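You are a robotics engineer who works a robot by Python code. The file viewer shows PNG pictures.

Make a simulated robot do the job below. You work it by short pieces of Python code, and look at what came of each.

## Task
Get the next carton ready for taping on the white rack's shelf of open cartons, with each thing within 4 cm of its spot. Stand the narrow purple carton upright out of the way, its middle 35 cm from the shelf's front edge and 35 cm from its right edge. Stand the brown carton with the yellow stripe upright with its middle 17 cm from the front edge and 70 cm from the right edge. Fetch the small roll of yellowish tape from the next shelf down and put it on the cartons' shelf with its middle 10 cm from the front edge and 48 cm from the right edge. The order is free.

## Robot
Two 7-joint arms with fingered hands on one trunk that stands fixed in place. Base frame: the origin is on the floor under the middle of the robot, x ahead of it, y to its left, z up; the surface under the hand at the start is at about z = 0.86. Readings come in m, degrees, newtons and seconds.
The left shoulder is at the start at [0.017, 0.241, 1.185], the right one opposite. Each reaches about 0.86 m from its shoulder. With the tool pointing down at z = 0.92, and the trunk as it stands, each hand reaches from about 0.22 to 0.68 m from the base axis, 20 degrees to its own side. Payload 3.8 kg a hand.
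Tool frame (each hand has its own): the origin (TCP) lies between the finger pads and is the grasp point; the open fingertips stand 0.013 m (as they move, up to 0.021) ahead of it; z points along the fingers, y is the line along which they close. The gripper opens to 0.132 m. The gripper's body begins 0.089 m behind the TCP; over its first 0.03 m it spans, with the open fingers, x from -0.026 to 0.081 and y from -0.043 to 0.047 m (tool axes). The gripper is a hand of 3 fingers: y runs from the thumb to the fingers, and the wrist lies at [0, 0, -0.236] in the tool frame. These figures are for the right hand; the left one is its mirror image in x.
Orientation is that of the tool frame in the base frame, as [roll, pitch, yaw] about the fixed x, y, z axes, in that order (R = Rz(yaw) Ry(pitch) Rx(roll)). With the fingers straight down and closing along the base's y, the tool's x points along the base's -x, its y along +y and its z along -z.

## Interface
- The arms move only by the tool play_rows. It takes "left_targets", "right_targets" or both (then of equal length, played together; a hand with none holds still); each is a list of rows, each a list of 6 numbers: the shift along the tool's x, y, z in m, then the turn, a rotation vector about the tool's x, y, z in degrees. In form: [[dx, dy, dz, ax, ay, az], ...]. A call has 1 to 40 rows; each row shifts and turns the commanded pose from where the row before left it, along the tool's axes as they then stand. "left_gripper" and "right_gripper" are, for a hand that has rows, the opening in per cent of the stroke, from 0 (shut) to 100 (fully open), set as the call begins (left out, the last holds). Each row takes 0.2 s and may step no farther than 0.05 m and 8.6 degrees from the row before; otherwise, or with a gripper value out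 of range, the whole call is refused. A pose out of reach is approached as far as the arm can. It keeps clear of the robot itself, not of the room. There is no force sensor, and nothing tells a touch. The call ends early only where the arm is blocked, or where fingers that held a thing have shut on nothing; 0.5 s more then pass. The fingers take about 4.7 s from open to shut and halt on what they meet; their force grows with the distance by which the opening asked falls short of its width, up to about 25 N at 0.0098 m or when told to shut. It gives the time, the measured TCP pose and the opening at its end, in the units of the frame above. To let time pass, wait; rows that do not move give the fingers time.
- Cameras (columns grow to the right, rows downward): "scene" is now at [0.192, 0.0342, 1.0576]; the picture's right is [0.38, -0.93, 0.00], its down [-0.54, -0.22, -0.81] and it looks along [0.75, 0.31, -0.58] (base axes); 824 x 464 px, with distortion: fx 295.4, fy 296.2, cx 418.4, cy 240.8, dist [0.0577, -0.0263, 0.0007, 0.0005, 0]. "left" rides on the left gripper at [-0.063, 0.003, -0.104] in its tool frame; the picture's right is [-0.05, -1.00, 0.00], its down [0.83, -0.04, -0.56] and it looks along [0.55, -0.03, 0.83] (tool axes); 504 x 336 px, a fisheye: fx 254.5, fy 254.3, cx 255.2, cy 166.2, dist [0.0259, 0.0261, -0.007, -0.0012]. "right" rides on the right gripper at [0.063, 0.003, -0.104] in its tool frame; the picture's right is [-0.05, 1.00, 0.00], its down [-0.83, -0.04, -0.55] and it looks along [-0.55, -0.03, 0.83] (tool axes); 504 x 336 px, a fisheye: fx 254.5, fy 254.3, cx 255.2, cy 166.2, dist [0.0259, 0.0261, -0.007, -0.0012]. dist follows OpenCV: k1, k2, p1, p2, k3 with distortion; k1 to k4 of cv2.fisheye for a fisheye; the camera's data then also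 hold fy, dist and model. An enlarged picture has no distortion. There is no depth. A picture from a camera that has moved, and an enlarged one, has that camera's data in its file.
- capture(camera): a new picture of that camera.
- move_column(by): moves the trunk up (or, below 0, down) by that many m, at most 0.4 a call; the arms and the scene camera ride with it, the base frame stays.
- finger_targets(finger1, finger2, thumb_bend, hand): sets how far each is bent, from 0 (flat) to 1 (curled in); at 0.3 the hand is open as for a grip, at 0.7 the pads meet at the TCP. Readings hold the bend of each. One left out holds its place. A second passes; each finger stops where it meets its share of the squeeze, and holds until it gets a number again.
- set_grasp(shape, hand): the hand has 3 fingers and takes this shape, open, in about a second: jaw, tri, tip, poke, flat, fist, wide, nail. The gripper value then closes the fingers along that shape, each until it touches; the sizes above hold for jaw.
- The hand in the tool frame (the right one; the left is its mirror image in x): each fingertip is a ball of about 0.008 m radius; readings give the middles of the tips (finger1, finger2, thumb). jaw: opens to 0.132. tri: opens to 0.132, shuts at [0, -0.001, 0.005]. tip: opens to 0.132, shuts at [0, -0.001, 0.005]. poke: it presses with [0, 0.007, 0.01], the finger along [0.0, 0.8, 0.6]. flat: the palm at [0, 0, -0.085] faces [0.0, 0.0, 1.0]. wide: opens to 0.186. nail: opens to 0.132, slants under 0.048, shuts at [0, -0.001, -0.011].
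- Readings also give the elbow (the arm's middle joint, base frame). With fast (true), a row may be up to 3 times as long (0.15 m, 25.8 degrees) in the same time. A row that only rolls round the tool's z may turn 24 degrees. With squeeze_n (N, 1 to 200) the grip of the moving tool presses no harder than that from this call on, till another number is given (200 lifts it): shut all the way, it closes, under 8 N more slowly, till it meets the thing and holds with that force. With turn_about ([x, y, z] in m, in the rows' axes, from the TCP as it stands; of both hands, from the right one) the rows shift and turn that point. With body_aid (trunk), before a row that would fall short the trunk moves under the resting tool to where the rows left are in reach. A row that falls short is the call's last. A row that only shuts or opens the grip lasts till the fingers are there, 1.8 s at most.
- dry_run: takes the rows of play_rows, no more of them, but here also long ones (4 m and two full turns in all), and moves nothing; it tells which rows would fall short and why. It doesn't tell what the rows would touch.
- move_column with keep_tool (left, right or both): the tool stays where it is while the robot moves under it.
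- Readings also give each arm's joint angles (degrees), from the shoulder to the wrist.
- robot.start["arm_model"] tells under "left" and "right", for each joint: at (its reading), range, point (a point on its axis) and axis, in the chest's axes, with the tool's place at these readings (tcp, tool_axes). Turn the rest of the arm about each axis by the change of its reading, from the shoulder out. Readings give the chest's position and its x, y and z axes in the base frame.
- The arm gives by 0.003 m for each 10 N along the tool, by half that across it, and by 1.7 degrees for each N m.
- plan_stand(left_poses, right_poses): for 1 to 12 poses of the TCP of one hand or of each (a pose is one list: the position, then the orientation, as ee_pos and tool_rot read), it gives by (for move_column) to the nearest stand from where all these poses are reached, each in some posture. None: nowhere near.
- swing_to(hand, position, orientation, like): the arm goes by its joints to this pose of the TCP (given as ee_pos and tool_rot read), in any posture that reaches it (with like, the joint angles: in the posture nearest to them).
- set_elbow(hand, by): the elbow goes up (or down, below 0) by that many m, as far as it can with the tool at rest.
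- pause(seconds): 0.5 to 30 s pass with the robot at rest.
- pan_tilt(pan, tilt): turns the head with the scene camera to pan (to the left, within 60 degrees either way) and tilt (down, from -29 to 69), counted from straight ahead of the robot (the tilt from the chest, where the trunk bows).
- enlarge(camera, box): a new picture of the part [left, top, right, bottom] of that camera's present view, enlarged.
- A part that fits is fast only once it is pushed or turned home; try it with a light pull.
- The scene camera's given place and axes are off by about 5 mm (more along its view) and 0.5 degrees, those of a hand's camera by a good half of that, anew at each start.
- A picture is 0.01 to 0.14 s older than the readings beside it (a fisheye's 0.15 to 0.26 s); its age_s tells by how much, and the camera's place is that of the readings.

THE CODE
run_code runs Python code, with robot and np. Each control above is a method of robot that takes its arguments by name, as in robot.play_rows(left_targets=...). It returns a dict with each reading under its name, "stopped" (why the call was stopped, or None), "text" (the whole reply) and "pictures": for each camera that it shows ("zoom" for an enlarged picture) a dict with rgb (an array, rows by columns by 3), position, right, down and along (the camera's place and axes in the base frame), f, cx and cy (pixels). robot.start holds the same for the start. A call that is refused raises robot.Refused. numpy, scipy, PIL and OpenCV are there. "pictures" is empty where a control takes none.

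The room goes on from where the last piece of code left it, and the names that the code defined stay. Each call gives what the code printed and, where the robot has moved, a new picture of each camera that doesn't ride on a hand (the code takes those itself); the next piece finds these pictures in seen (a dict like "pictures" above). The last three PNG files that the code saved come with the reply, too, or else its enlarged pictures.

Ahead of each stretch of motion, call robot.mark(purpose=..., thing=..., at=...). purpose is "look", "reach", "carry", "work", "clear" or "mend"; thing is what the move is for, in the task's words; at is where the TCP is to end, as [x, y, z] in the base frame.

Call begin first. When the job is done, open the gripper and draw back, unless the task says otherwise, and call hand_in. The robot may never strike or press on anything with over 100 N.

Request:
begin()

```text
The code runs in /workdir/runs/start0.
t: 0.0
left_ee_pos: [0.2509, 0.3611, 1.1376]
left_tool_rot: [-180.0, 0.0, -179.9]
left_opening: 0.1321
left_shape: jaw
left_bend: [0.3, 0.3, 0.3]
left_fingertips: [[-0.0119, 0.0737, 0.0048], [0.0126, 0.0744, 0.0046], [0.0005, -0.0749, 0.0039]]
left_joint angles: [44.5, 126.4, -17.2, 128.7, -50.0, 87.6, -56.2]
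left_elbow: [-0.0103, 0.5078, 1.3654]
right_ee_pos: [0.37, 0.0367, 1.1783]
right_tool_rot: [180.0, 0.2, 179.9]
right_opening: 0.1319
right_shape: jaw
right_bend: [0.3, 0.3, 0.3]
right_fingertips: [[0.0128, 0.0742, 0.0053], [-0.0123, 0.0741, 0.005], [0.0004, -0.0745, 0.0035]]
right_joint angles: [151.3, 32.9, -115.3, 88.2, -29.8, 73.8, 150.3]
right_elbow: [0.2149, -0.2108, 1.4743]
trunk travel left (down, up): [-0.482, 0.0]
chest position: [-0.0164, -0.0006, 1.1835]
chest axes: [[0.9927, -0.0002, -0.121], [0.0002, 1.0, 0.0], [0.121, 0.0, 0.9927]]
head pan, tilt: [22.2, 35.6]
at 0 s; pictures: scene
```

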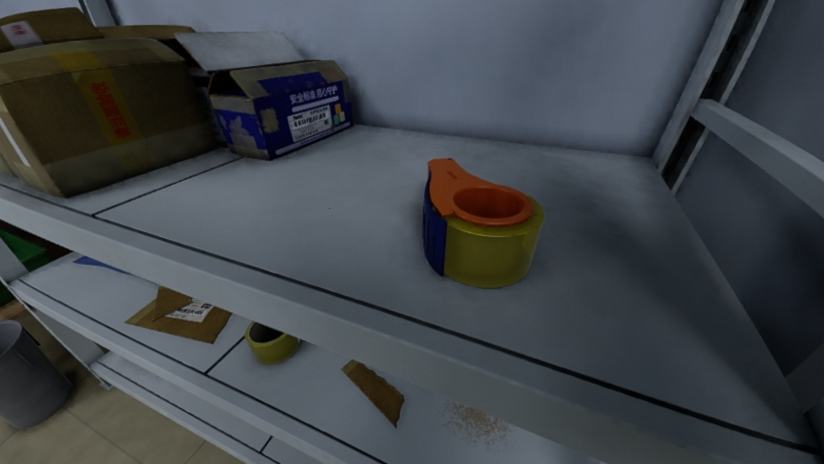

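```python
import numpy as np, cv2
from PIL import Image
s=robot.start
for k,v in s.items():
    if k not in('pictures','text'): print(k,v)
for k,p in s['pictures'].items():
    print(k,{a:b for a,b in p.items() if a!='rgb'})
def save(p,name,scale=1):
    im=Image.fromarray(np.asarray(p['rgb'] if isinstance(p,dict) else p).astype(np.uint8))
    if scale!=1: im=im.resize((int(im.width*scale),int(im.height*scale)),Image.LANCZOS)
    im.save(name)
L0=robot.capture(camera='left')['pictures']['left'];R0=robot.capture(camera='right')['pictures']['right']
S0=s['pictures']['scene']
print({a:b for a,b in L0.items() if a!='rgb'});print({a:b for a,b in R0.items() if a!='rgb'})
save(S0,'s0.png',2);save(L0,'l0.png',2);save(R0,'r0.png',2)
```

```text
stopped None
t 0.0
left_ee_pos [0.2509, 0.3611, 1.1376]
left_tool_rot [-180.0, 0.0, -179.9]
left_opening 0.1321
left_shape jaw
left_bend [0.3, 0.3, 0.3]
left_fingertips [[-0.0119, 0.0737, 0.0048], [0.0126, 0.0744, 0.0046], [0.0005, -0.0749, 0.0039]]
left_joint angles [44.5, 126.4, -17.2, 128.7, -50.0, 87.6, -56.2]
left_elbow [-0.0103, 0.5078, 1.3654]
right_ee_pos [0.37, 0.0367, 1.1783]
right_tool_rot [180.0, 0.2, 179.9]
right_opening 0.1319
right_shape jaw
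right_bend [0.3, 0.3, 0.3]
right_fingertips [[0.0128, 0.0742, 0.0053], [-0.0123, 0.0741, 0.005], [0.0004, -0.0745, 0.0035]]
right_joint angles [151.3, 32.9, -115.3, 88.2, -29.8, 73.8, 150.3]
right_elbow [0.2149, -0.2108, 1.4743]
trunk travel left (down, up) [-0.482, 0.0]
chest position [-0.0164, -0.0006, 1.1835]
chest axes [[0.9927, -0.0002, -0.121], [0.0002, 1.0, 0.0], [0.121, 0.0, 0.9927]]
head pan, tilt [22.2, 35.6]
arm_model {'left': {'at': [44.49, 126.41, -17.25, 128.69, -50.04, 87.56, -56.19], 'range': [[-66.0, 170.0], [-23.0, 147.0], [-147.0, 147.0], [2.0, 144.0], [-164.0, 164.0], [-115.0, 115.0], [-172.0, 172.0]], 'point': [[0.02, 0.1739, 0.0], [0.0343, 0.2412, 0.0056], [0.012, 0.3217, 0.0543], [-0.0141, 0.5083, 0.182], [0.0757, 0.4737, 0.208], [0.2435, 0.3612, 0.2197], [0.2502, 0.3612, 0.1651]], 'axis': [[0.0, -0.9553, -0.2955], [0.7133, -0.2071, 0.6695], [0.2307, -0.8327, -0.5034], [0.4206, 0.5518, -0.7202], [-0.8291, 0.5561, -0.058], [0.5526, 0.8307, 0.0674], [-0.1209, -0.0001, 0.9927]], 'slides': [False, False, False, False, False, False, False], 'tcp': [0.2721, 0.3612, -0.0149], 'tool_axes': [[-0.9927, 0.0002, -0.1209], [0.0002, 1.0, 0.0001], [0.1209, 0.0001, -0.9927]]}, 'right': {'at': [151.35, 32.91, -115.27, 88.16, -29.76, 73.76, 150.32], 'range': [[-66.0, 170.0], [-23.0, 147.0], [-147.0, 147.0], [2.0, 144.0], [-164.0, 164.0], [-115.0, 115.0], [-172.0, 172.0]], 'point': [[0.02, -0.1739, 0.0], [0.0298, -0.2316, 0.0366], [0.0744, -0.2325, 0.1224], [0.1932, -0.2099, 0.3153], [0.2546, -0.1316, 0.3209], [0.3571, 0.0372, 0.2766], [0.3638, 0.0373, 0.2221]], 'axis': [[0.0, -0.9553, 0.2955], [0.8775, -0.1417, -0.4581], [0.4616, -0.0093, 0.887], [-0.7381, 0.5507, 0.3898], [0.5067, 0.834, -0.2187], [-0.8619, 0.496, -0.1056], [0.1221, 0.0009, -0.9925]], 'slides': [False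, False, False, False, False, False, False], 'tcp': [0.386, 0.0374, 0.0421], 'tool_axes': [[-0.9925, 0.001, -0.1221], [0.0009, 1.0, 0.001], [0.1221, 0.0009, -0.9925]]}}
scene {'position': array([0.192 , 0.0342, 1.0576]), 'right': array([ 0.3782, -0.9257,  0.    ]), 'down': array([-0.5393, -0.2203, -0.8128]), 'along': array([ 0.7524,  0.3074, -0.5826]), 'f': 295.4, 'cx': 418.4, 'cy': 240.8, 'fy': 296.2, 'dist': array([ 0.0577, -0.0263,  0.0007,  0.0005,  0.    ]), 'model': 'radial', 'age_s': 0.098}
right {'position': array([0.3071, 0.041 , 1.2829]), 'right': array([5.210e-02, 9.987e-01, 7.000e-04]), 'down': array([ 0.8304, -0.0438,  0.5554]), 'along': array([ 0.5547, -0.0284, -0.8316]), 'f': 254.5, 'cx': 255.2, 'cy': 166.2, 'fy': 254.3, 'dist': array([ 0.0259,  0.0261, -0.007 , -0.0012]), 'model': 'fisheye', 'age_s': 0.172}
left {'position': array([0.314 , 0.3659, 1.2408]), 'right': array([ 5.200e-02, -9.987e-01, -4.000e-04]), 'down': array([-0.8315, -0.0435,  0.5538]), 'along': array([-0.5531, -0.0285, -0.8326]), 'f': 254.5, 'cx': 255.2, 'cy': 166.2, 'fy': 254.3, 'dist': array([ 0.0259,  0.0261, -0.007 , -0.0012]), 'model': 'fisheye', 'age_s': 0.187}
{'position': array([0.314 , 0.3659, 1.2408]), 'right': array([ 5.200e-02, -9.987e-01, -4.000e-04]), 'down': array([-0.8315, -0.0435,  0.5538]), 'along': array([-0.5531, -0.0285, -0.8326]), 'f': 254.5, 'cx': 255.2, 'cy': 166.2, 'fy': 254.3, 'dist': array([ 0.0259,  0.0261, -0.007 , -0.0012]), 'model': 'fisheye', 'age_s': 0.187}
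{'position': array([0.3071, 0.041 , 1.2829]), 'right': array([5.210e-02, 9.987e-01, 7.000e-04]), 'down': array([ 0.8304, -0.0438,  0.5554]), 'along': array([ 0.5547, -0.0284, -0.8316]), 'f': 254.5, 'cx': 255.2, 'cy': 166.2, 'fy': 254.3, 'dist': array([ 0.0259,  0.0261, -0.007 , -0.0012]), 'model': 'fisheye', 'age_s': 0.172}
at 0 s; pictures: s0.png, l0.png, r0.png
```

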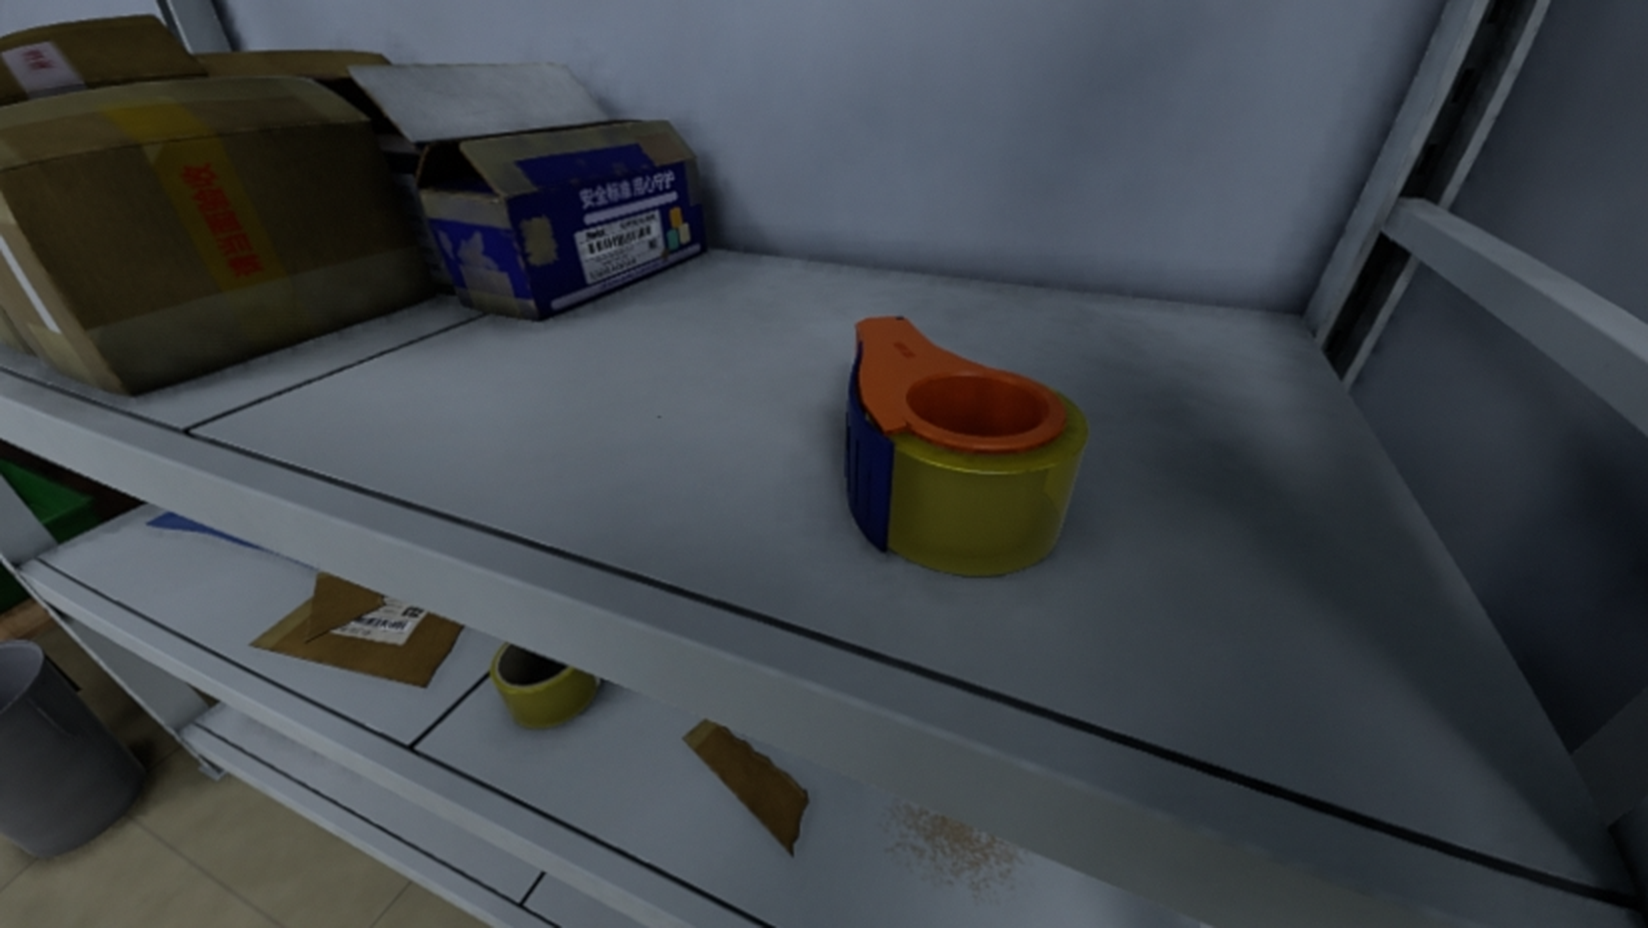

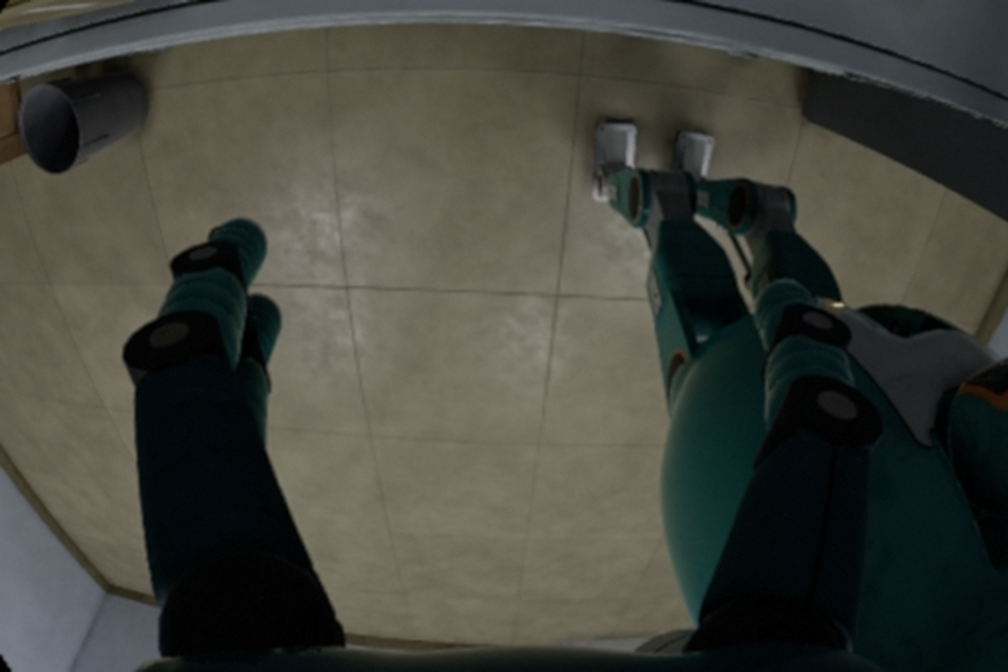

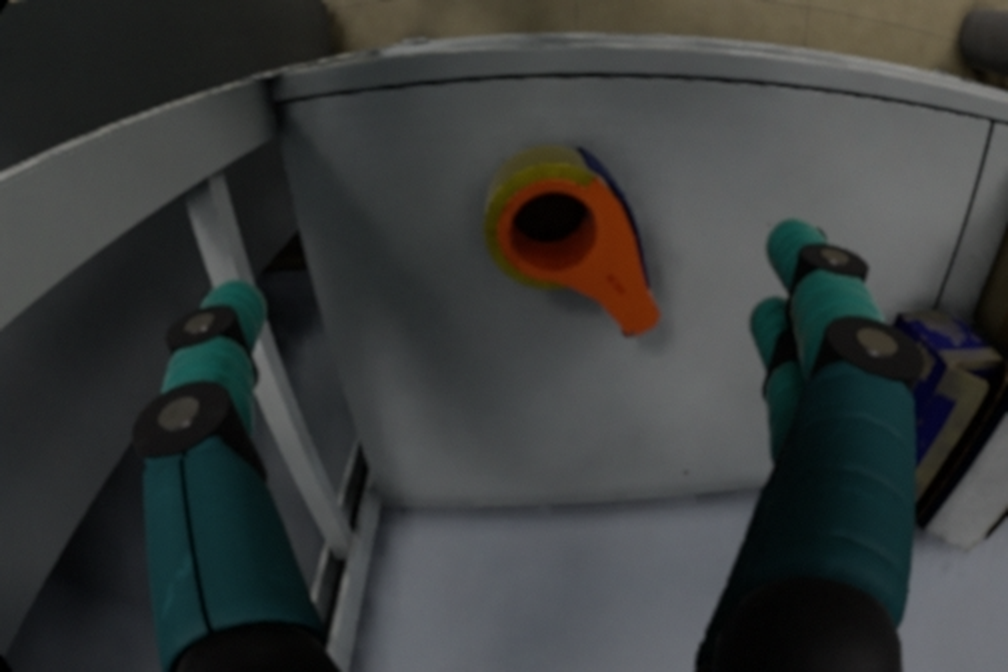

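```python
from scipy.spatial.transform import Rotation as Rot
def K(p): return np.array([[p['f'],0,p['cx']],[0,p.get('fy',p['f']),p['cy']],[0,0,1.]])
def ray(p,u,v):
    pt=np.array([[[u,v]]],float); m=p.get('model'); d=p.get('dist')
    if m=='fisheye': n=cv2.fisheye.undistortPoints(pt,K(p),np.array(d,float))[0,0]
    elif d is not None and m=='radial': n=cv2.undistortPointsIter(pt,K(p),np.array(d,float),None,None,(3,100,1e-9))[0,0]
    else: n=np.array([(u-p['cx'])/p['f'],(v-p['cy'])/p.get('fy',p['f'])])
    r=n[0]*np.array(p['right'])+n[1]*np.array(p['down'])+np.array(p['along'])
    return np.array(p['position']),r/np.linalg.norm(r)
def onz(p,u,v,z):
    o,r=ray(p,u,v); return o+r*(z-o[2])/r[2]
def proj(p,X):
    X=np.atleast_2d(np.array(X,float))-p['position']
    c=np.stack([X@p['right'],X@p['down'],X@p['along']],1); m=p.get('model')
    if m=='fisheye': return cv2.fisheye.projectPoints(c[:,None,:],np.zeros(3),np.zeros(3),K(p),np.array(p['dist'],float))[0][:,0]
    d=np.array(p['dist'],float) if m=='radial' else np.zeros(5)
    return cv2.projectPoints(c,np.zeros(3),np.zeros(3),K(p),d)[0][:,0]
def tri(*obs):
    A=np.zeros((3,3));b=np.zeros(3);rs=[]
    for p,u,v in obs:
        o,r=ray(p,u,v);M=np.eye(3)-np.outer(r,r);A+=M;b+=M@o;rs.append((o,M))
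    X=np.linalg.solve(A,b);return X,[round(float(np.linalg.norm(M@(X-o))),4) for o,M in rs]
np.set_printoptions(precision=4,suppress=True)
print('seam',tri((S0,187/2,431/2),(R0,993/2,121/2)))
print('frontright',tri((S0,1625/2,897/2),(R0,278/2,102/2)))
print('backright',tri((S0,1303/2,316/2),(R0,383/2,505/2)))
robot.mark(purpose='look',thing='cartons on the shelf',at=[0.2509,0.3611,1.1376])
r=robot.pan_tilt(pan=48,tilt=14)
print(r['text'])
S1=r['pictures'].get('scene') or robot.capture(camera='scene')['pictures']['scene']
print({a:b for a,b in S1.items() if a!='rgb'})
save(S1,'s1.png',2)
```

```text
seam (array([0.3491, 0.5555, 0.8529]), [0.0011, 0.0011])
frontright (array([ 0.3453, -0.1581,  0.8558]), [0.0022, 0.0022])
backright (array([ 0.8841, -0.1683,  0.8479]), [0.0027, 0.0027])
t: 1.3
left_ee_pos: [0.2509, 0.3612, 1.1375]
left_tool_rot: [-180.0, 0.0, -179.9]
left_opening: 0.1321
left_shape: jaw
left_bend: [0.3, 0.3, 0.3]
left_fingertips: [[-0.0119, 0.0737, 0.0048], [0.0126, 0.0744, 0.0046], [0.0005, -0.0749, 0.0039]]
left_joint angles: [44.5, 126.4, -17.2, 128.7, -50.0, 87.6, -56.2]
left_elbow: [-0.0103, 0.5078, 1.3654]
right_ee_pos: [0.37, 0.0368, 1.1783]
right_tool_rot: [180.0, 0.2, 179.9]
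right_opening: 0.1319
right_shape: jaw
right_bend: [0.3, 0.3, 0.3]
right_fingertips: [[0.0128, 0.0742, 0.0053], [-0.0123, 0.0741, 0.005], [0.0004, -0.0745, 0.0035]]
right_joint angles: [151.3, 32.9, -115.3, 88.2, -29.8, 73.8, 150.3]
right_elbow: [0.2149, -0.2108, 1.4743]
trunk travel left (down, up): [-0.482, 0.0]
chest position: [-0.0164, -0.0006, 1.1835]
chest axes: [[0.9927, 0.0, -0.121], [0.0, 1.0, 0.0], [0.121, 0.0, 0.9927]]
head pan, tilt: [45.8, 14.0]
cut short: leg 1
{'position': array([0.1757, 0.0694, 1.0935]), 'right': array([ 0.717 , -0.6971,  0.    ]), 'down': array([-0.1684, -0.1732, -0.9704]), 'along': array([ 0.6765,  0.6957, -0.2415]), 'f': 295.4, 'cx': 418.4, 'cy': 240.8, 'fy': 296.2, 'dist': array([ 0.0577, -0.0263,  0.0007,  0.0005,  0.    ]), 'model': 'radial', 'age_s': 0.106}
at 1 s; pictures: scene, s1.png
```

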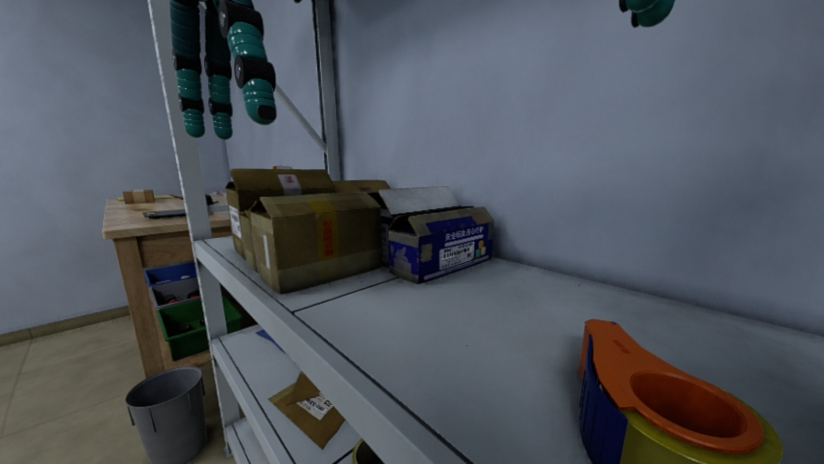

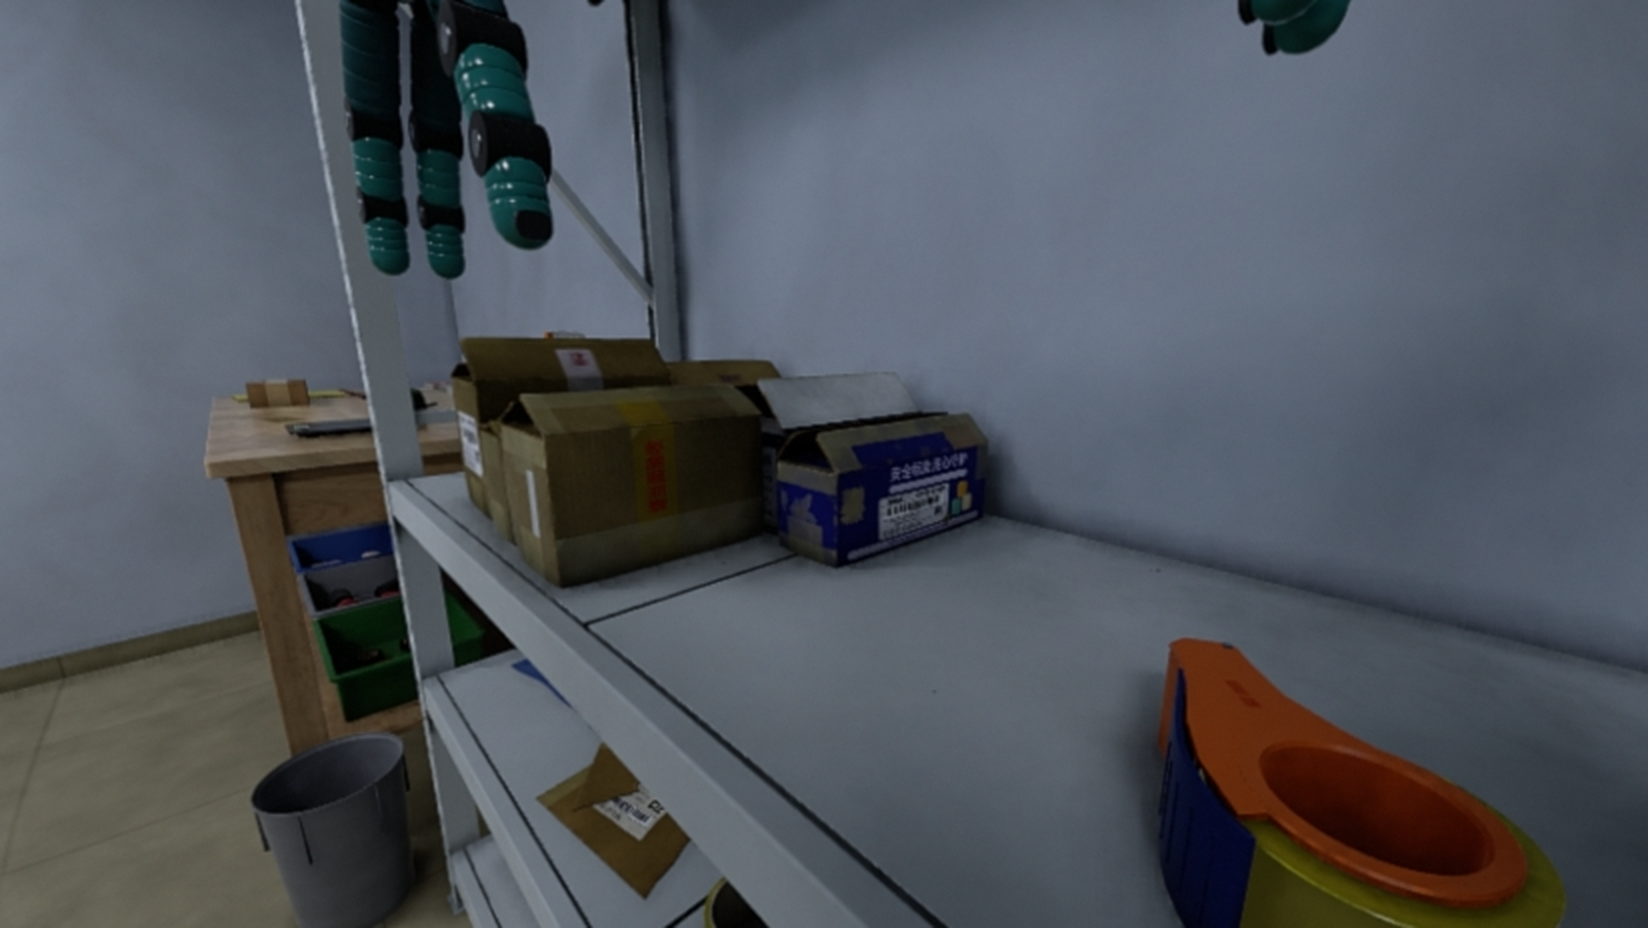

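```python
def zoom(box,cam='scene'):
    return robot.enlarge(camera=cam,box=box)['pictures']['zoom']
def gam(p,g=0.65):
    return (255*(np.asarray(p['rgb'])/255.)**g).astype(np.uint8)
Z1=zoom([215,150,405,305]);Z2=zoom([350,165,510,295]);Z3=zoom([130,0,430,200])
for z in (Z1,Z2,Z3): print(z['rgb'].shape,{a:b for a,b in z.items() if a!='rgb'})
save(gam(Z1),'z1.png');save(gam(Z2),'z2.png');save(gam(Z3),'z3.png')
```

```text
(460, 824, 3) {'position': array([0.1757, 0.0694, 1.0935]), 'right': array([ 0.717 , -0.6971,  0.    ]), 'down': array([-0.1684, -0.1732, -0.9704]), 'along': array([ 0.6765,  0.6957, -0.2415]), 'f': 882.8, 'cx': 729.9, 'cy': 269.1, 'age_s': 0.106}
(460, 824, 3) {'position': array([0.1757, 0.0694, 1.0935]), 'right': array([ 0.717 , -0.6971,  0.    ]), 'down': array([-0.1684, -0.1732, -0.9704]), 'along': array([ 0.6765,  0.6957, -0.2415]), 'f': 1050.6, 'cx': 371.3, 'cy': 267.9, 'age_s': 0.106}
(460, 824, 3) {'position': array([0.1757, 0.0694, 1.0935]), 'right': array([ 0.717 , -0.6971,  0.    ]), 'down': array([-0.1684, -0.1732, -0.9704]), 'along': array([ 0.6765,  0.6957, -0.2415]), 'f': 696.6, 'cx': 730.4, 'cy': 553.4, 'age_s': 0.106}
at 1 s; pictures: z1.png, z2.png, z3.png
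```

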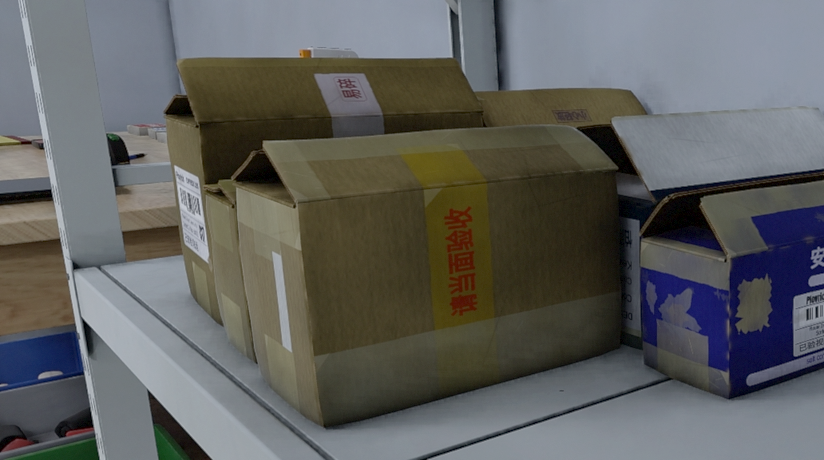

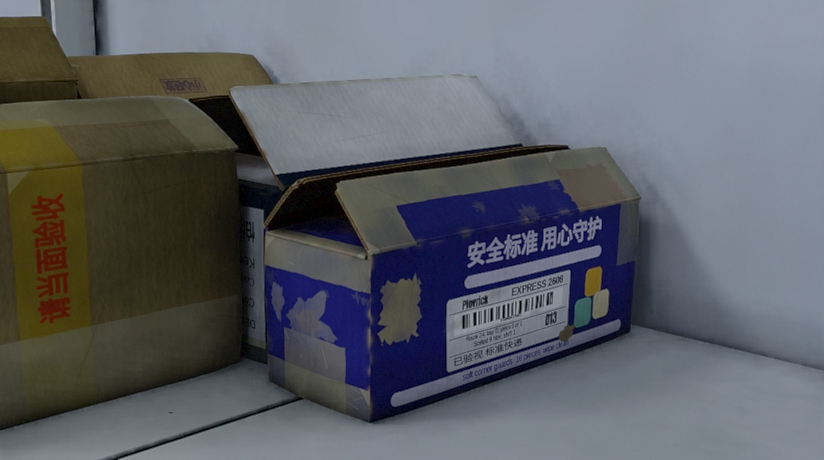

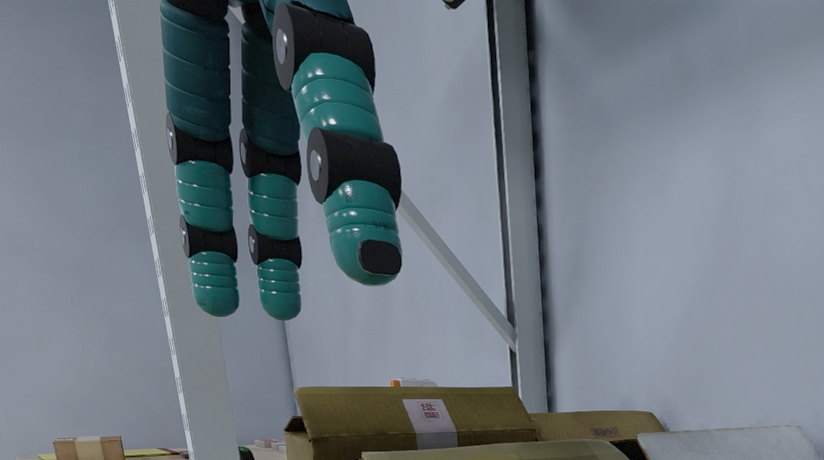

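```python
print('seam',tri((S0,187/2,431/2),(R0,993/2,121/2),(S1,585/2,625/2)))
print('purple FR',tri((S0,541/2,320/2),(Z2,371,422)))
print('brown FR',tri((S0,131/2,395/2),(Z1,326,428)))
print('spot',tri((S0,659/2,416/2),(S1,934/2,691/2)))
zs=0.855
for n,p,u,v in [('brown FR',Z1,326,428),('brown BR',Z1,620,347),('brown FL',Z1,262,379),('brown BR2',Z2,241,360),
 ('next FR',Z1,253,364),('next FL',Z1,225,335),('3rd FL',Z1,191,294),
 ('purple FR',Z2,371,422),('purple BR',Z2,631,332),('purple FL',Z2,269,380),('purple FR',Z1,729,399),('purple FL',Z1,644,363),
 ('seam',S1,585/2,625/2),('seam',S0,187/2,431/2),('seam',R0,993/2,121/2),('seam back',Z2,297,398),
 ('leftcorner',Z1,98,267),('leftcorner front',Z1,76,269),('white bottom',Z2,245,357),('white bottom',Z2,267,364),
 ('S0 brown FR',S0,131/2,395/2),('S0 brown BR',S0,437/2,295/2),('S0 pFR',S0,541/2,320/2),('S0 pBR',S0,706/2,250/2),('S0 pFL',S0,462/2,305/2),
 ('right edge',S0,1350/2,395/2),('right edge',S0,1570/2,750/2),('right edge R',R0,360/2,440/2),('right edge R',R0,300/2,230/2),
 ('back',S0,1000/2,283/2),('back',S1,1400/2,610/2),('backR',R0,600/2,503/2)]:
    print(n,onz(p,u,v,zs))
def height(p,u,v,xy):
    o,r=ray(p,u,v);t=((np.array(xy)-o[:2])@r[:2])/(r[:2]@r[:2]);return o+t*r
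print(height(Z1,297,204,onz(Z1,326,428,zs)[:2]),height(Z1,617,169,onz(Z1,620,347,zs)[:2]),height(Z1,236,183,onz(Z1,262,379,zs)[:2]))
print(height(Z2,369,253,onz(Z2,371,422,zs)[:2]),height(Z2,640,198,onz(Z2,631,332,zs)[:2]),height(Z2,265,230,onz(Z2,269,380,zs)[:2]))
print(height(S1,325,0,[0.88,1.28]))
```

```text
seam (array([0.3491, 0.5582, 0.8506]), [0.0017, 0.0013, 0.0017])
purple FR (array([0.5687, 0.4723, 0.8634]), [0.0014, 0.0014])
brown FR (array([0.3427, 0.5834, 0.8763]), [0.0007, 0.0007])
spot (array([0.4748, 0.2813, 0.8573]), [0.0006, 0.0006])
brown FR [0.358 0.633 0.855]
brown BR [0.593  0.6287 0.855 ]
brown FL [0.3571 0.7564 0.855 ]
brown BR2 [0.594  0.6295 0.855 ]
next FR [0.3626 0.7961 0.855 ]
next FL [0.3686 0.891  0.855 ]
3rd FL [0.3833 1.0597 0.855 ]
purple FR [0.5806 0.486  0.855 ]
purple BR [0.8447 0.4761 0.855 ]
purple FL [0.5826 0.5844 0.855 ]
purple FR [0.5797 0.4858 0.855 ]
purple FL [0.5831 0.5849 0.855 ]
seam [0.3441 0.5469 0.855 ]
seam [0.347  0.5517 0.855 ]
seam [0.3498 0.552  0.855 ]
seam back [0.5746 0.5465 0.855 ]
leftcorner [0.3389 1.261  0.855 ]
leftcorner front [0.3194 1.267  0.855 ]
white bottom [0.6    0.6327 0.855 ]
white bottom [0.6017 0.6103 0.855 ]
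S0 brown FR [0.3614 0.649  0.855 ]
S0 brown BR [0.6    0.6377 0.855 ]
S0 pFR [0.5877 0.4927 0.855 ]
S0 pBR [0.8566 0.485  0.855 ]
S0 pFL [0.5885 0.5909 0.855 ]
right edge [ 0.6906 -0.1579  0.855 ]
right edge [ 0.4013 -0.1617  0.855 ]
right edge R [ 0.7425 -0.1675  0.855 ]
right edge R [ 0.4658 -0.166   0.855 ]
back [0.8628 0.1168 0.855 ]
back [0.8746 0.0778 0.855 ]
backR [0.8822 0.1352 0.855 ]
[0.3568 0.6334 1.0022] [0.5946 0.6275 1.0023] [0.3575 0.7563 1.002 ]
[0.5798 0.4868 0.9576] [0.8449 0.4758 0.9576] [0.5825 0.5845 0.9558]
[0.8617 1.2903 1.708 ]
at 1 s; pictures: none, as the robot has not moved
```

```python
def onx(p,u,v,x):
    o,r=ray(p,u,v); return o+r*(x-o[0])/r[0]
def ony(p,u,v,y):
    o,r=ray(p,u,v); return o+r*(y-o[1])/r[1]
print('low seam',ony(S0,411/2,748/2,0.552),'lower seam',ony(S0,521/2,905/2,0.552))
zl=ony(S0,411/2,748/2,0.552)[2]
print('tape bottom front',onz(S0,540/2,729/2,zl),onz(S0,590/2,700/2,zl))
print('beam front edge',onz(S0,400/2,533/2,zs),onz(S0,1000/2,745/2,zs),onz(R0,560/2,50/2,zs),onz(R0,560/2,74/2,zs))
print('beam lower edge',onx(S0,400/2,601/2,0.327),onx(S0,1000/2,845/2,0.327))
print('disp nose',tri((S0,857/2,322/2),(R0,660/2,318/2),(S1,1172/2,641/2)),tri((S0,903/2,317/2),(R0,624/2,336/2),(S1,1232/2,645/2)))
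print('disp centre',tri((S0,982/2,405/2),(R0,552/2,230/2),(S1,1385/2,815/2)))
print('white flap hinge',onx(Z2,277,175,0.60),onx(Z2,231,88,0.60),onx(Z2,283,187,0.60))
print('purple flap',onx(Z2,337,183,0.582),onx(Z2,298,179,0.583),onx(Z2,605,148,0.845))
print('brown flap',onx(Z1,263,142,0.357),onx(Z1,252,152,0.357),onx(Z1,570,126,0.594))
print('next',onx(Z1,204,186,0.368),onx(Z1,220,180,0.365),onx(Z1,236,205,0.362))
def Rtool(pitch,yaw=0,roll=0):
    # pitch: forward lean of the fingers from straight down; yaw about base z; roll about the tool z
    R0_=np.diag([-1.,1,-1])
    return Rot.from_euler('z',yaw,degrees=True).as_matrix()@Rot.from_euler('y',-pitch,degrees=True).as_matrix()@R0_@Rot.from_euler('z',roll,degrees=True).as_matrix()
def eul(R): return Rot.from_matrix(R).as_euler('xyz',degrees=True)
def pose(p,R): return [float(a) for a in list(p)+list(eul(R))]
for name,p in [('purple',[0.70,0.533,0.925]),('purple front',[0.63,0.535,0.925]),('purple goal',[0.68,0.185,0.925]),('brown',[0.476,0.695,0.975]),('brown goal',[0.505,0.535,0.975])]:
    for pit in (0,15,30,45,60):
        r=robot.plan_stand(left_poses=[pose(p,Rtool(pit))])
        print(name,pit,r['text'].replace('\n',' | '))
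```

```text
low seam [0.343  0.552  0.4934] lower seam [0.3398 0.552  0.1235]
tape bottom front [0.4047 0.4494 0.4934] [0.4498 0.4254 0.4934]
beam front edge [0.3268 0.3323 0.855 ] [0.3256 0.0253 0.855 ] [0.3253 0.0798 0.855 ] [0.345  0.0792 0.855 ]
beam lower edge [0.327  0.3717 0.789 ] [0.327  0.0151 0.7853]
disp nose (array([0.5427, 0.1618, 0.9168]), [0.0015, 0.0023, 0.0008]) (array([0.5586, 0.134 , 0.9184]), [0.0031, 0.0059, 0.0028])
disp centre (array([0.457 , 0.0651, 0.9184]), [0.001, 0.0005, 0.0015])
white flap hinge [0.6    0.5929 0.9881] [0.6    0.6391 1.0411] [0.6   0.587 0.981]
purple flap [0.582  0.5158 0.9941] [0.583  0.5519 0.9922] [0.845  0.508  0.9912]
brown flap [0.357  0.6836 1.0361] [0.357  0.709  1.0277] [0.594  0.6889 1.0321]
next [0.368  0.8867 0.9846] [0.365  0.8255 0.9962] [0.362  0.7809 0.9827]
purple 0 by: None
purple 15 by: None
purple 30 by: -0.1
purple 45 by: -0.1
purple 60 by: -0.2
purple front 0 by: None
purple front 15 by: -0.1
purple front 30 by: -0.1
purple front 45 by: -0.1
purple front 60 by: -0.1
purple goal 0 by: None
purple goal 15 by: -0.1
purple goal 30 by: -0.1
purple goal 45 by: -0.1
purple goal 60 by: 0.0
brown 0 by: None
brown 15 by: -0.1
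brown 30 by: -0.1
brown 45 by: -0.1
brown 60 by: -0.1
brown goal 0 by: -0.1
brown goal 15 by: -0.1
brown goal 30 by: 0.0
brown goal 45 by: 0.0
brown goal 60 by: 0.0
at 1 s; pictures: scene
```

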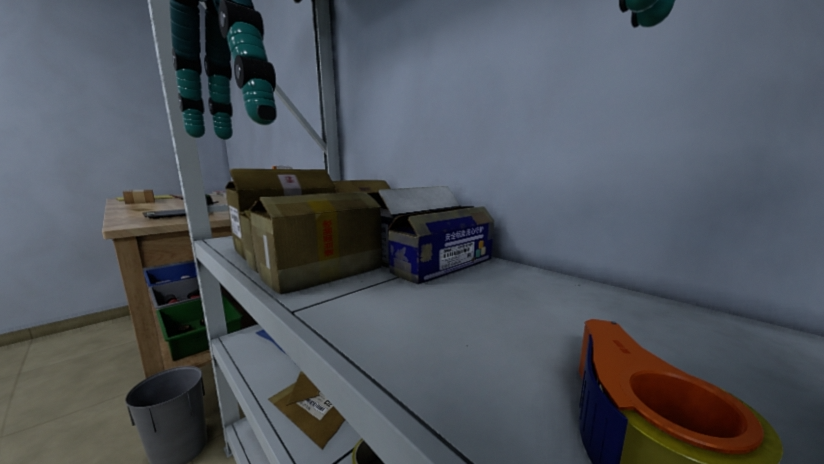

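```python
def toolT(r,h='left'):
    return np.array(r[h+'_ee_pos']),Rot.from_euler('xyz',r[h+'_tool_rot'],degrees=True).as_matrix()
p0,Rl=toolT(s)
tt=lambda X:Rl.T@(X-p0)
for n,a,b in [('f1 dist',(203,257),(252,243)),('f1 mid',(168,335),(243,150)),('th dist',(818,322),(315,165)),('th mid',(838,403),(280,45))]:
    X,e=tri((L0,a[0]/2,a[1]/2),(Z3,*b));print(n,tt(X),e)
for t in s['left_fingertips']:
    print(proj(Z3,p0+Rl@np.array(t)),proj(L0,p0+Rl@np.array(t))*2)
print('base f1',tt(onx(L0,235/2,670/2,0.2509+0.025)))
AM=s['arm_model']
def fk(q,h='left'):
    m=AM[h];R=np.eye(3);t=np.zeros(3);pts=[]
    for i in range(7):
        a=np.array(m['axis'][i]);a=a/np.linalg.norm(a);c=np.array(m['point'][i])
        pts.append(R@c+t)
        Ri=Rot.from_rotvec(a*np.radians(q[i]-m['at'][i])).as_matrix()
        t=R@(c-Ri@c)+t;R=R@Ri
    return R@np.array(m['tcp'])+t,R@np.array(m['tool_axes']).T,np.array(pts)
def chest(r): return np.array(r['chest position']),np.array(r['chest axes']).T
def fkb(q,ch,h='left'):
    p,R,pts=fk(q,h);return ch[0]+ch[1]@p,ch[1]@R,ch[0]+pts@ch[1].T
print(fkb(s['left_joint angles'],chest(s)))
for pit in (30,45,60,75):
  for yaw in (0,25):
    print('tape',pit,yaw,robot.plan_stand(left_poses=[pose([0.425,0.48,0.52],Rtool(pit,yaw))])['text'],'goal',robot.plan_stand(left_poses=[pose([0.43,0.315,0.885],Rtool(pit,yaw))])['text'])
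Z4=zoom([368,185,428,285]);save(gam(Z4,0.55),'z4.png',2)
print({a:b for a,b in Z4.items() if a!='rgb'})
```

```text
f1 dist [-0.0083  0.0764 -0.0082] [0.008, 0.008]
f1 mid [-0.0076  0.0663 -0.0403] [0.0083, 0.0083]
th dist [ 0.0058 -0.0788 -0.0052] [0.0096, 0.0096]
th mid [ 0.0139 -0.0807 -0.0274] [0.0082, 0.0082]
[[288.953  287.0453]] [[229.1326 253.2322]]
[[220.4321 281.3173]] [[246.0877 333.574 ]]
[[376.2648 229.4766]] [[789.3319 321.1905]]
base f1 [-0.025   0.0232 -0.0926]
(array([0.2518, 0.3603, 1.136 ]), array([[-1.0001,  0.0013, -0.0003],
       [ 0.0013,  1.    , -0.0001],
       [ 0.0003, -0.0001, -1.0001]]), array([[ 0.0035,  0.1733,  1.1811],
       [ 0.0184,  0.2406,  1.1849],
       [ 0.0022,  0.3211,  1.2359],
       [-0.0083,  0.5077,  1.3659],
       [ 0.084 ,  0.473 ,  1.3809],
       [ 0.2519,  0.3604,  1.3723],
       [ 0.2519,  0.3604,  1.3173]]))
tape 30 0 by: -0.1 goal by: 0.0
tape 30 25 by: -0.1 goal by: 0.0
tape 45 0 by: -0.1 goal by: 0.0
tape 45 25 by: -0.1 goal by: 0.0
tape 60 0 by: -0.2 goal by: 0.0
tape 60 25 by: -0.1 goal by: 0.0
tape 75 0 by: -0.2 goal by: 0.0
tape 75 25 by: -0.2 goal by: 0.0
{'position': array([0.1757, 0.0694, 1.0935]), 'right': array([ 0.717 , -0.6971,  0.    ]), 'down': array([-0.1684, -0.1732, -0.9704]), 'along': array([ 0.6765,  0.6957, -0.2415]), 'f': 1364.5, 'cx': 506.0, 'cy': 256.6, 'age_s': 0.106}
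at 1 s; pictures: scene, z4.png
```

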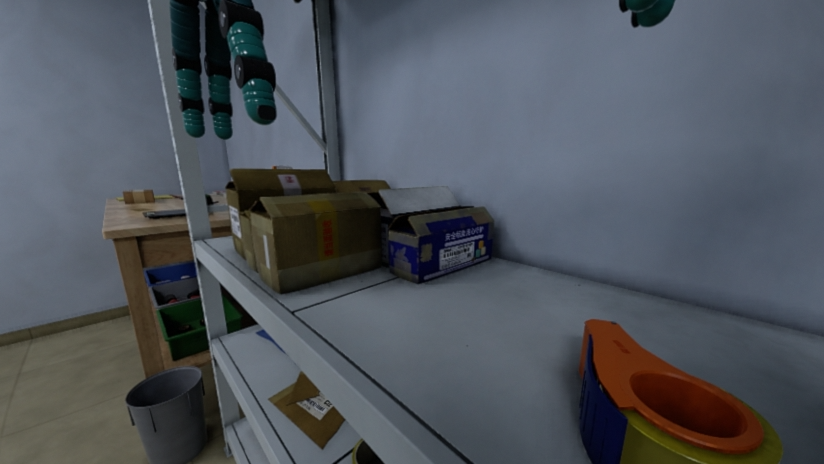

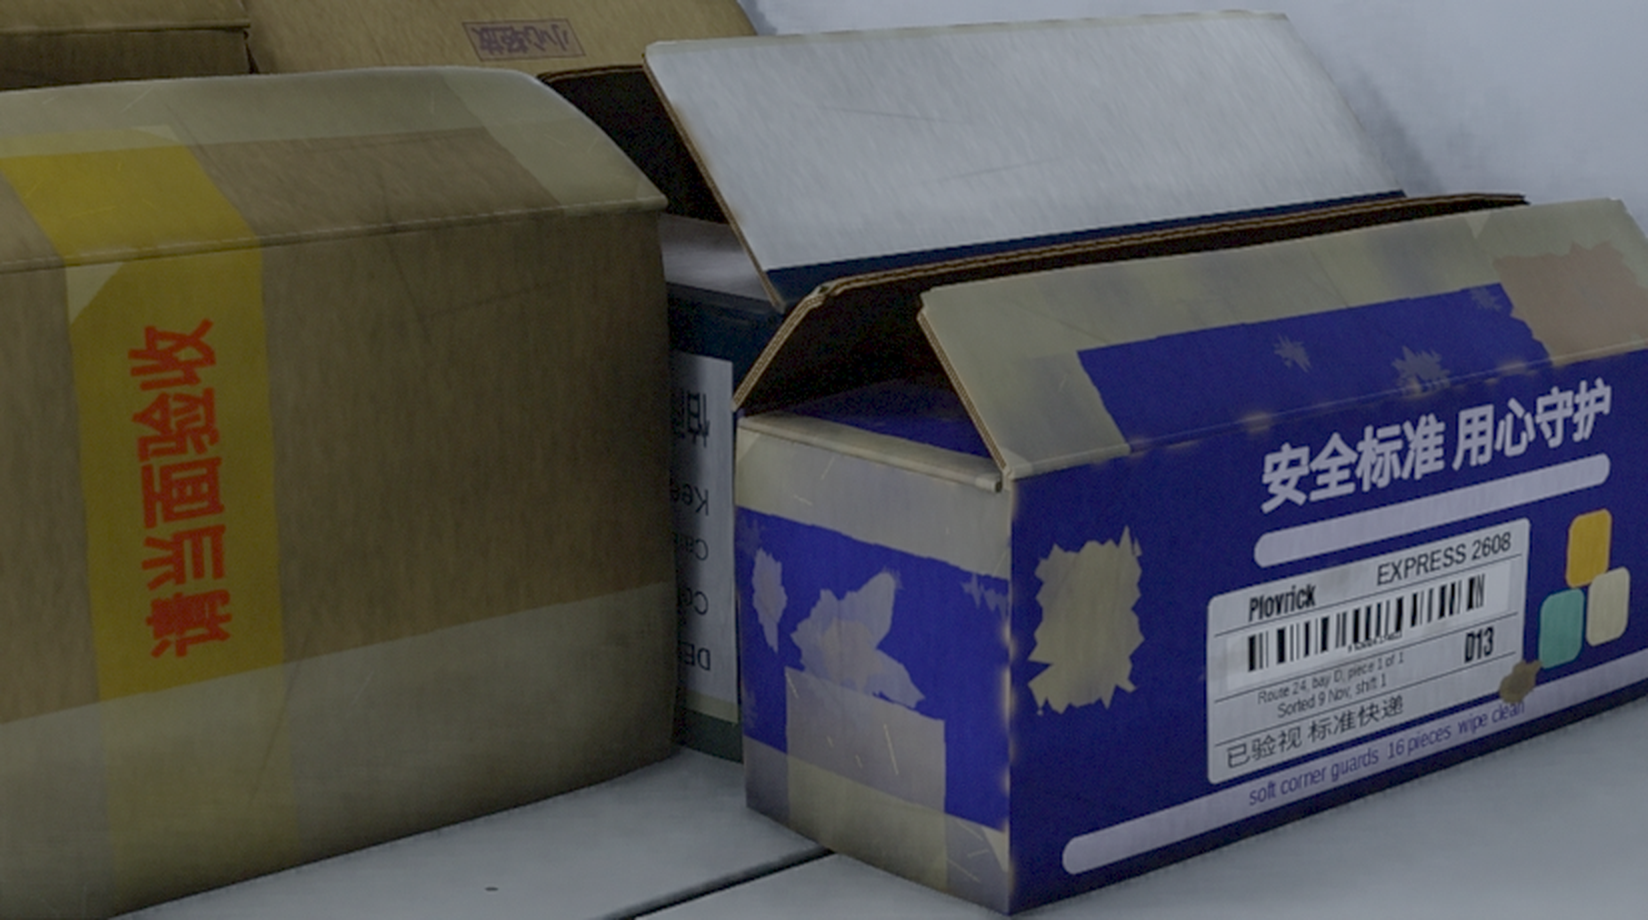

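```python
import time
t0=time.time()
for z in (1.18,1.08,0.98,0.88):
    out=[]
    for x in (0.84,0.87,0.90,0.93,0.96,0.99,1.03):
        out.append((x,robot.plan_stand(left_poses=[pose([x,0.24,z],Rtool(90))]).get('by')))
    print(z,out,round(time.time()-t0,1))
```

```text
code7:7: UserWarning: Gimbal lock detected. Setting third angle to zero since it is not possible to uniquely determine all angles.
  out.append((x,robot.plan_stand(left_poses=[pose([x,0.24,z],Rtool(90))]).get('by')))
1.18 [(0.84, -0.1), (0.87, -0.1), (0.9, None), (0.93, None), (0.96, None), (0.99, None), (1.03, None)] 0.8
1.08 [(0.84, -0.2), (0.87, -0.2), (0.9, -0.2), (0.93, None), (0.96, None), (0.99, None), (1.03, None)] 1.7
0.98 [(0.84, -0.3), (0.87, -0.3), (0.9, -0.3), (0.93, None), (0.96, None), (0.99, None), (1.03, None)] 2.6
0.88 [(0.84, -0.3), (0.87, -0.4), (0.9, -0.4), (0.93, -0.4), (0.96, None), (0.99, None), (1.03, None)] 3.5
at 1 s; pictures: scene
```

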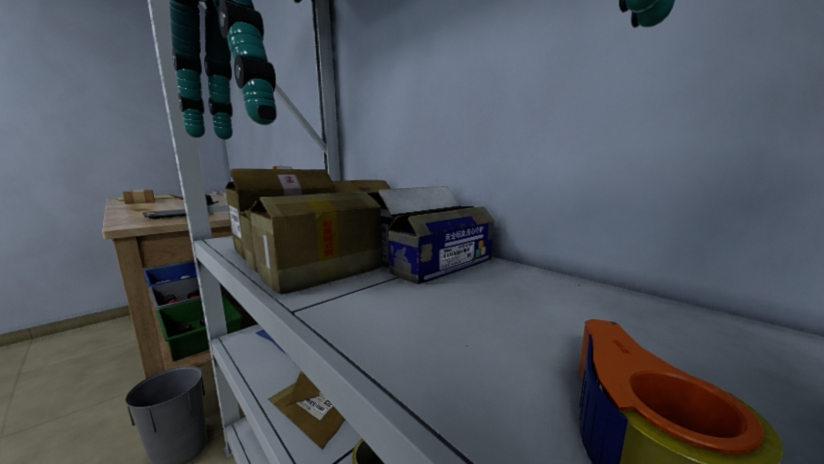

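```python
Z5=zoom([250,270,450,380]);Z6=zoom([560,300,800,464])
robot.mark(purpose='reach',thing='narrow purple carton',at=[0.2509,0.3611,1.0376])
r=robot.move_column(by=-0.1)
print(r['text'])
last=r
cap=lambda c:robot.capture(camera=c)['pictures'][c]
S2=cap('scene');R2=cap('right');L2=cap('left')
print({a:b for a,b in S2.items() if a!='rgb'})
save(gam(S2),'s2.png',2);save(gam(R2),'r2.png',2);save(gam(Z5),'z5.png',1)
```

```text
t: 2.3
left_ee_pos: [0.2538, 0.3624, 1.1048]
left_tool_rot: [-179.8, -2.1, 180.0]
left_opening: 0.1321
left_shape: jaw
left_bend: [0.3, 0.3, 0.3]
left_fingertips: [[-0.0119, 0.0737, 0.0048], [0.0126, 0.0744, 0.0046], [0.0005, -0.0749, 0.0039]]
left_joint angles: [54.2, 130.1, -24.6, 131.5, -48.9, 85.9, -57.4]
left_elbow: [0.0014, 0.5006, 1.3511]
right_ee_pos: [0.3737, 0.0414, 1.1458]
right_tool_rot: [179.8, -1.6, -179.9]
right_opening: 0.1319
right_shape: jaw
right_bend: [0.3, 0.3, 0.3]
right_fingertips: [[0.0128, 0.0742, 0.0053], [-0.0123, 0.0741, 0.005], [0.0004, -0.0745, 0.0035]]
right_joint angles: [154.3, 34.8, -113.0, 91.3, -32.2, 73.3, 154.0]
right_elbow: [0.2391, -0.2181, 1.4483]
trunk travel left (down, up): [-0.462, 0.019]
chest position: [-0.0, 0.0019, 1.1662]
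chest axes: [[0.9771, -0.0002, -0.2128], [-0.0001, 1.0, -0.0015], [0.2128, 0.0015, 0.9771]]
head pan, tilt: [45.8, 14.0]
stopped: the arm was blocked; the commanded pose is now the measured one
{'position': array([0.1747, 0.071 , 1.066 ]), 'right': array([ 0.7172, -0.6969,  0.0012]), 'down': array([-0.1681, -0.1746, -0.9702]), 'along': array([ 0.6763,  0.6956, -0.2424]), 'f': 295.4, 'cx': 418.4, 'cy': 240.8, 'fy': 296.2, 'dist': array([ 0.0577, -0.0263,  0.0007,  0.0005,  0.    ]), 'model': 'radial', 'age_s': 0.114}
at 2 s; pictures: scene, s2.png, r2.png, z5.png
```

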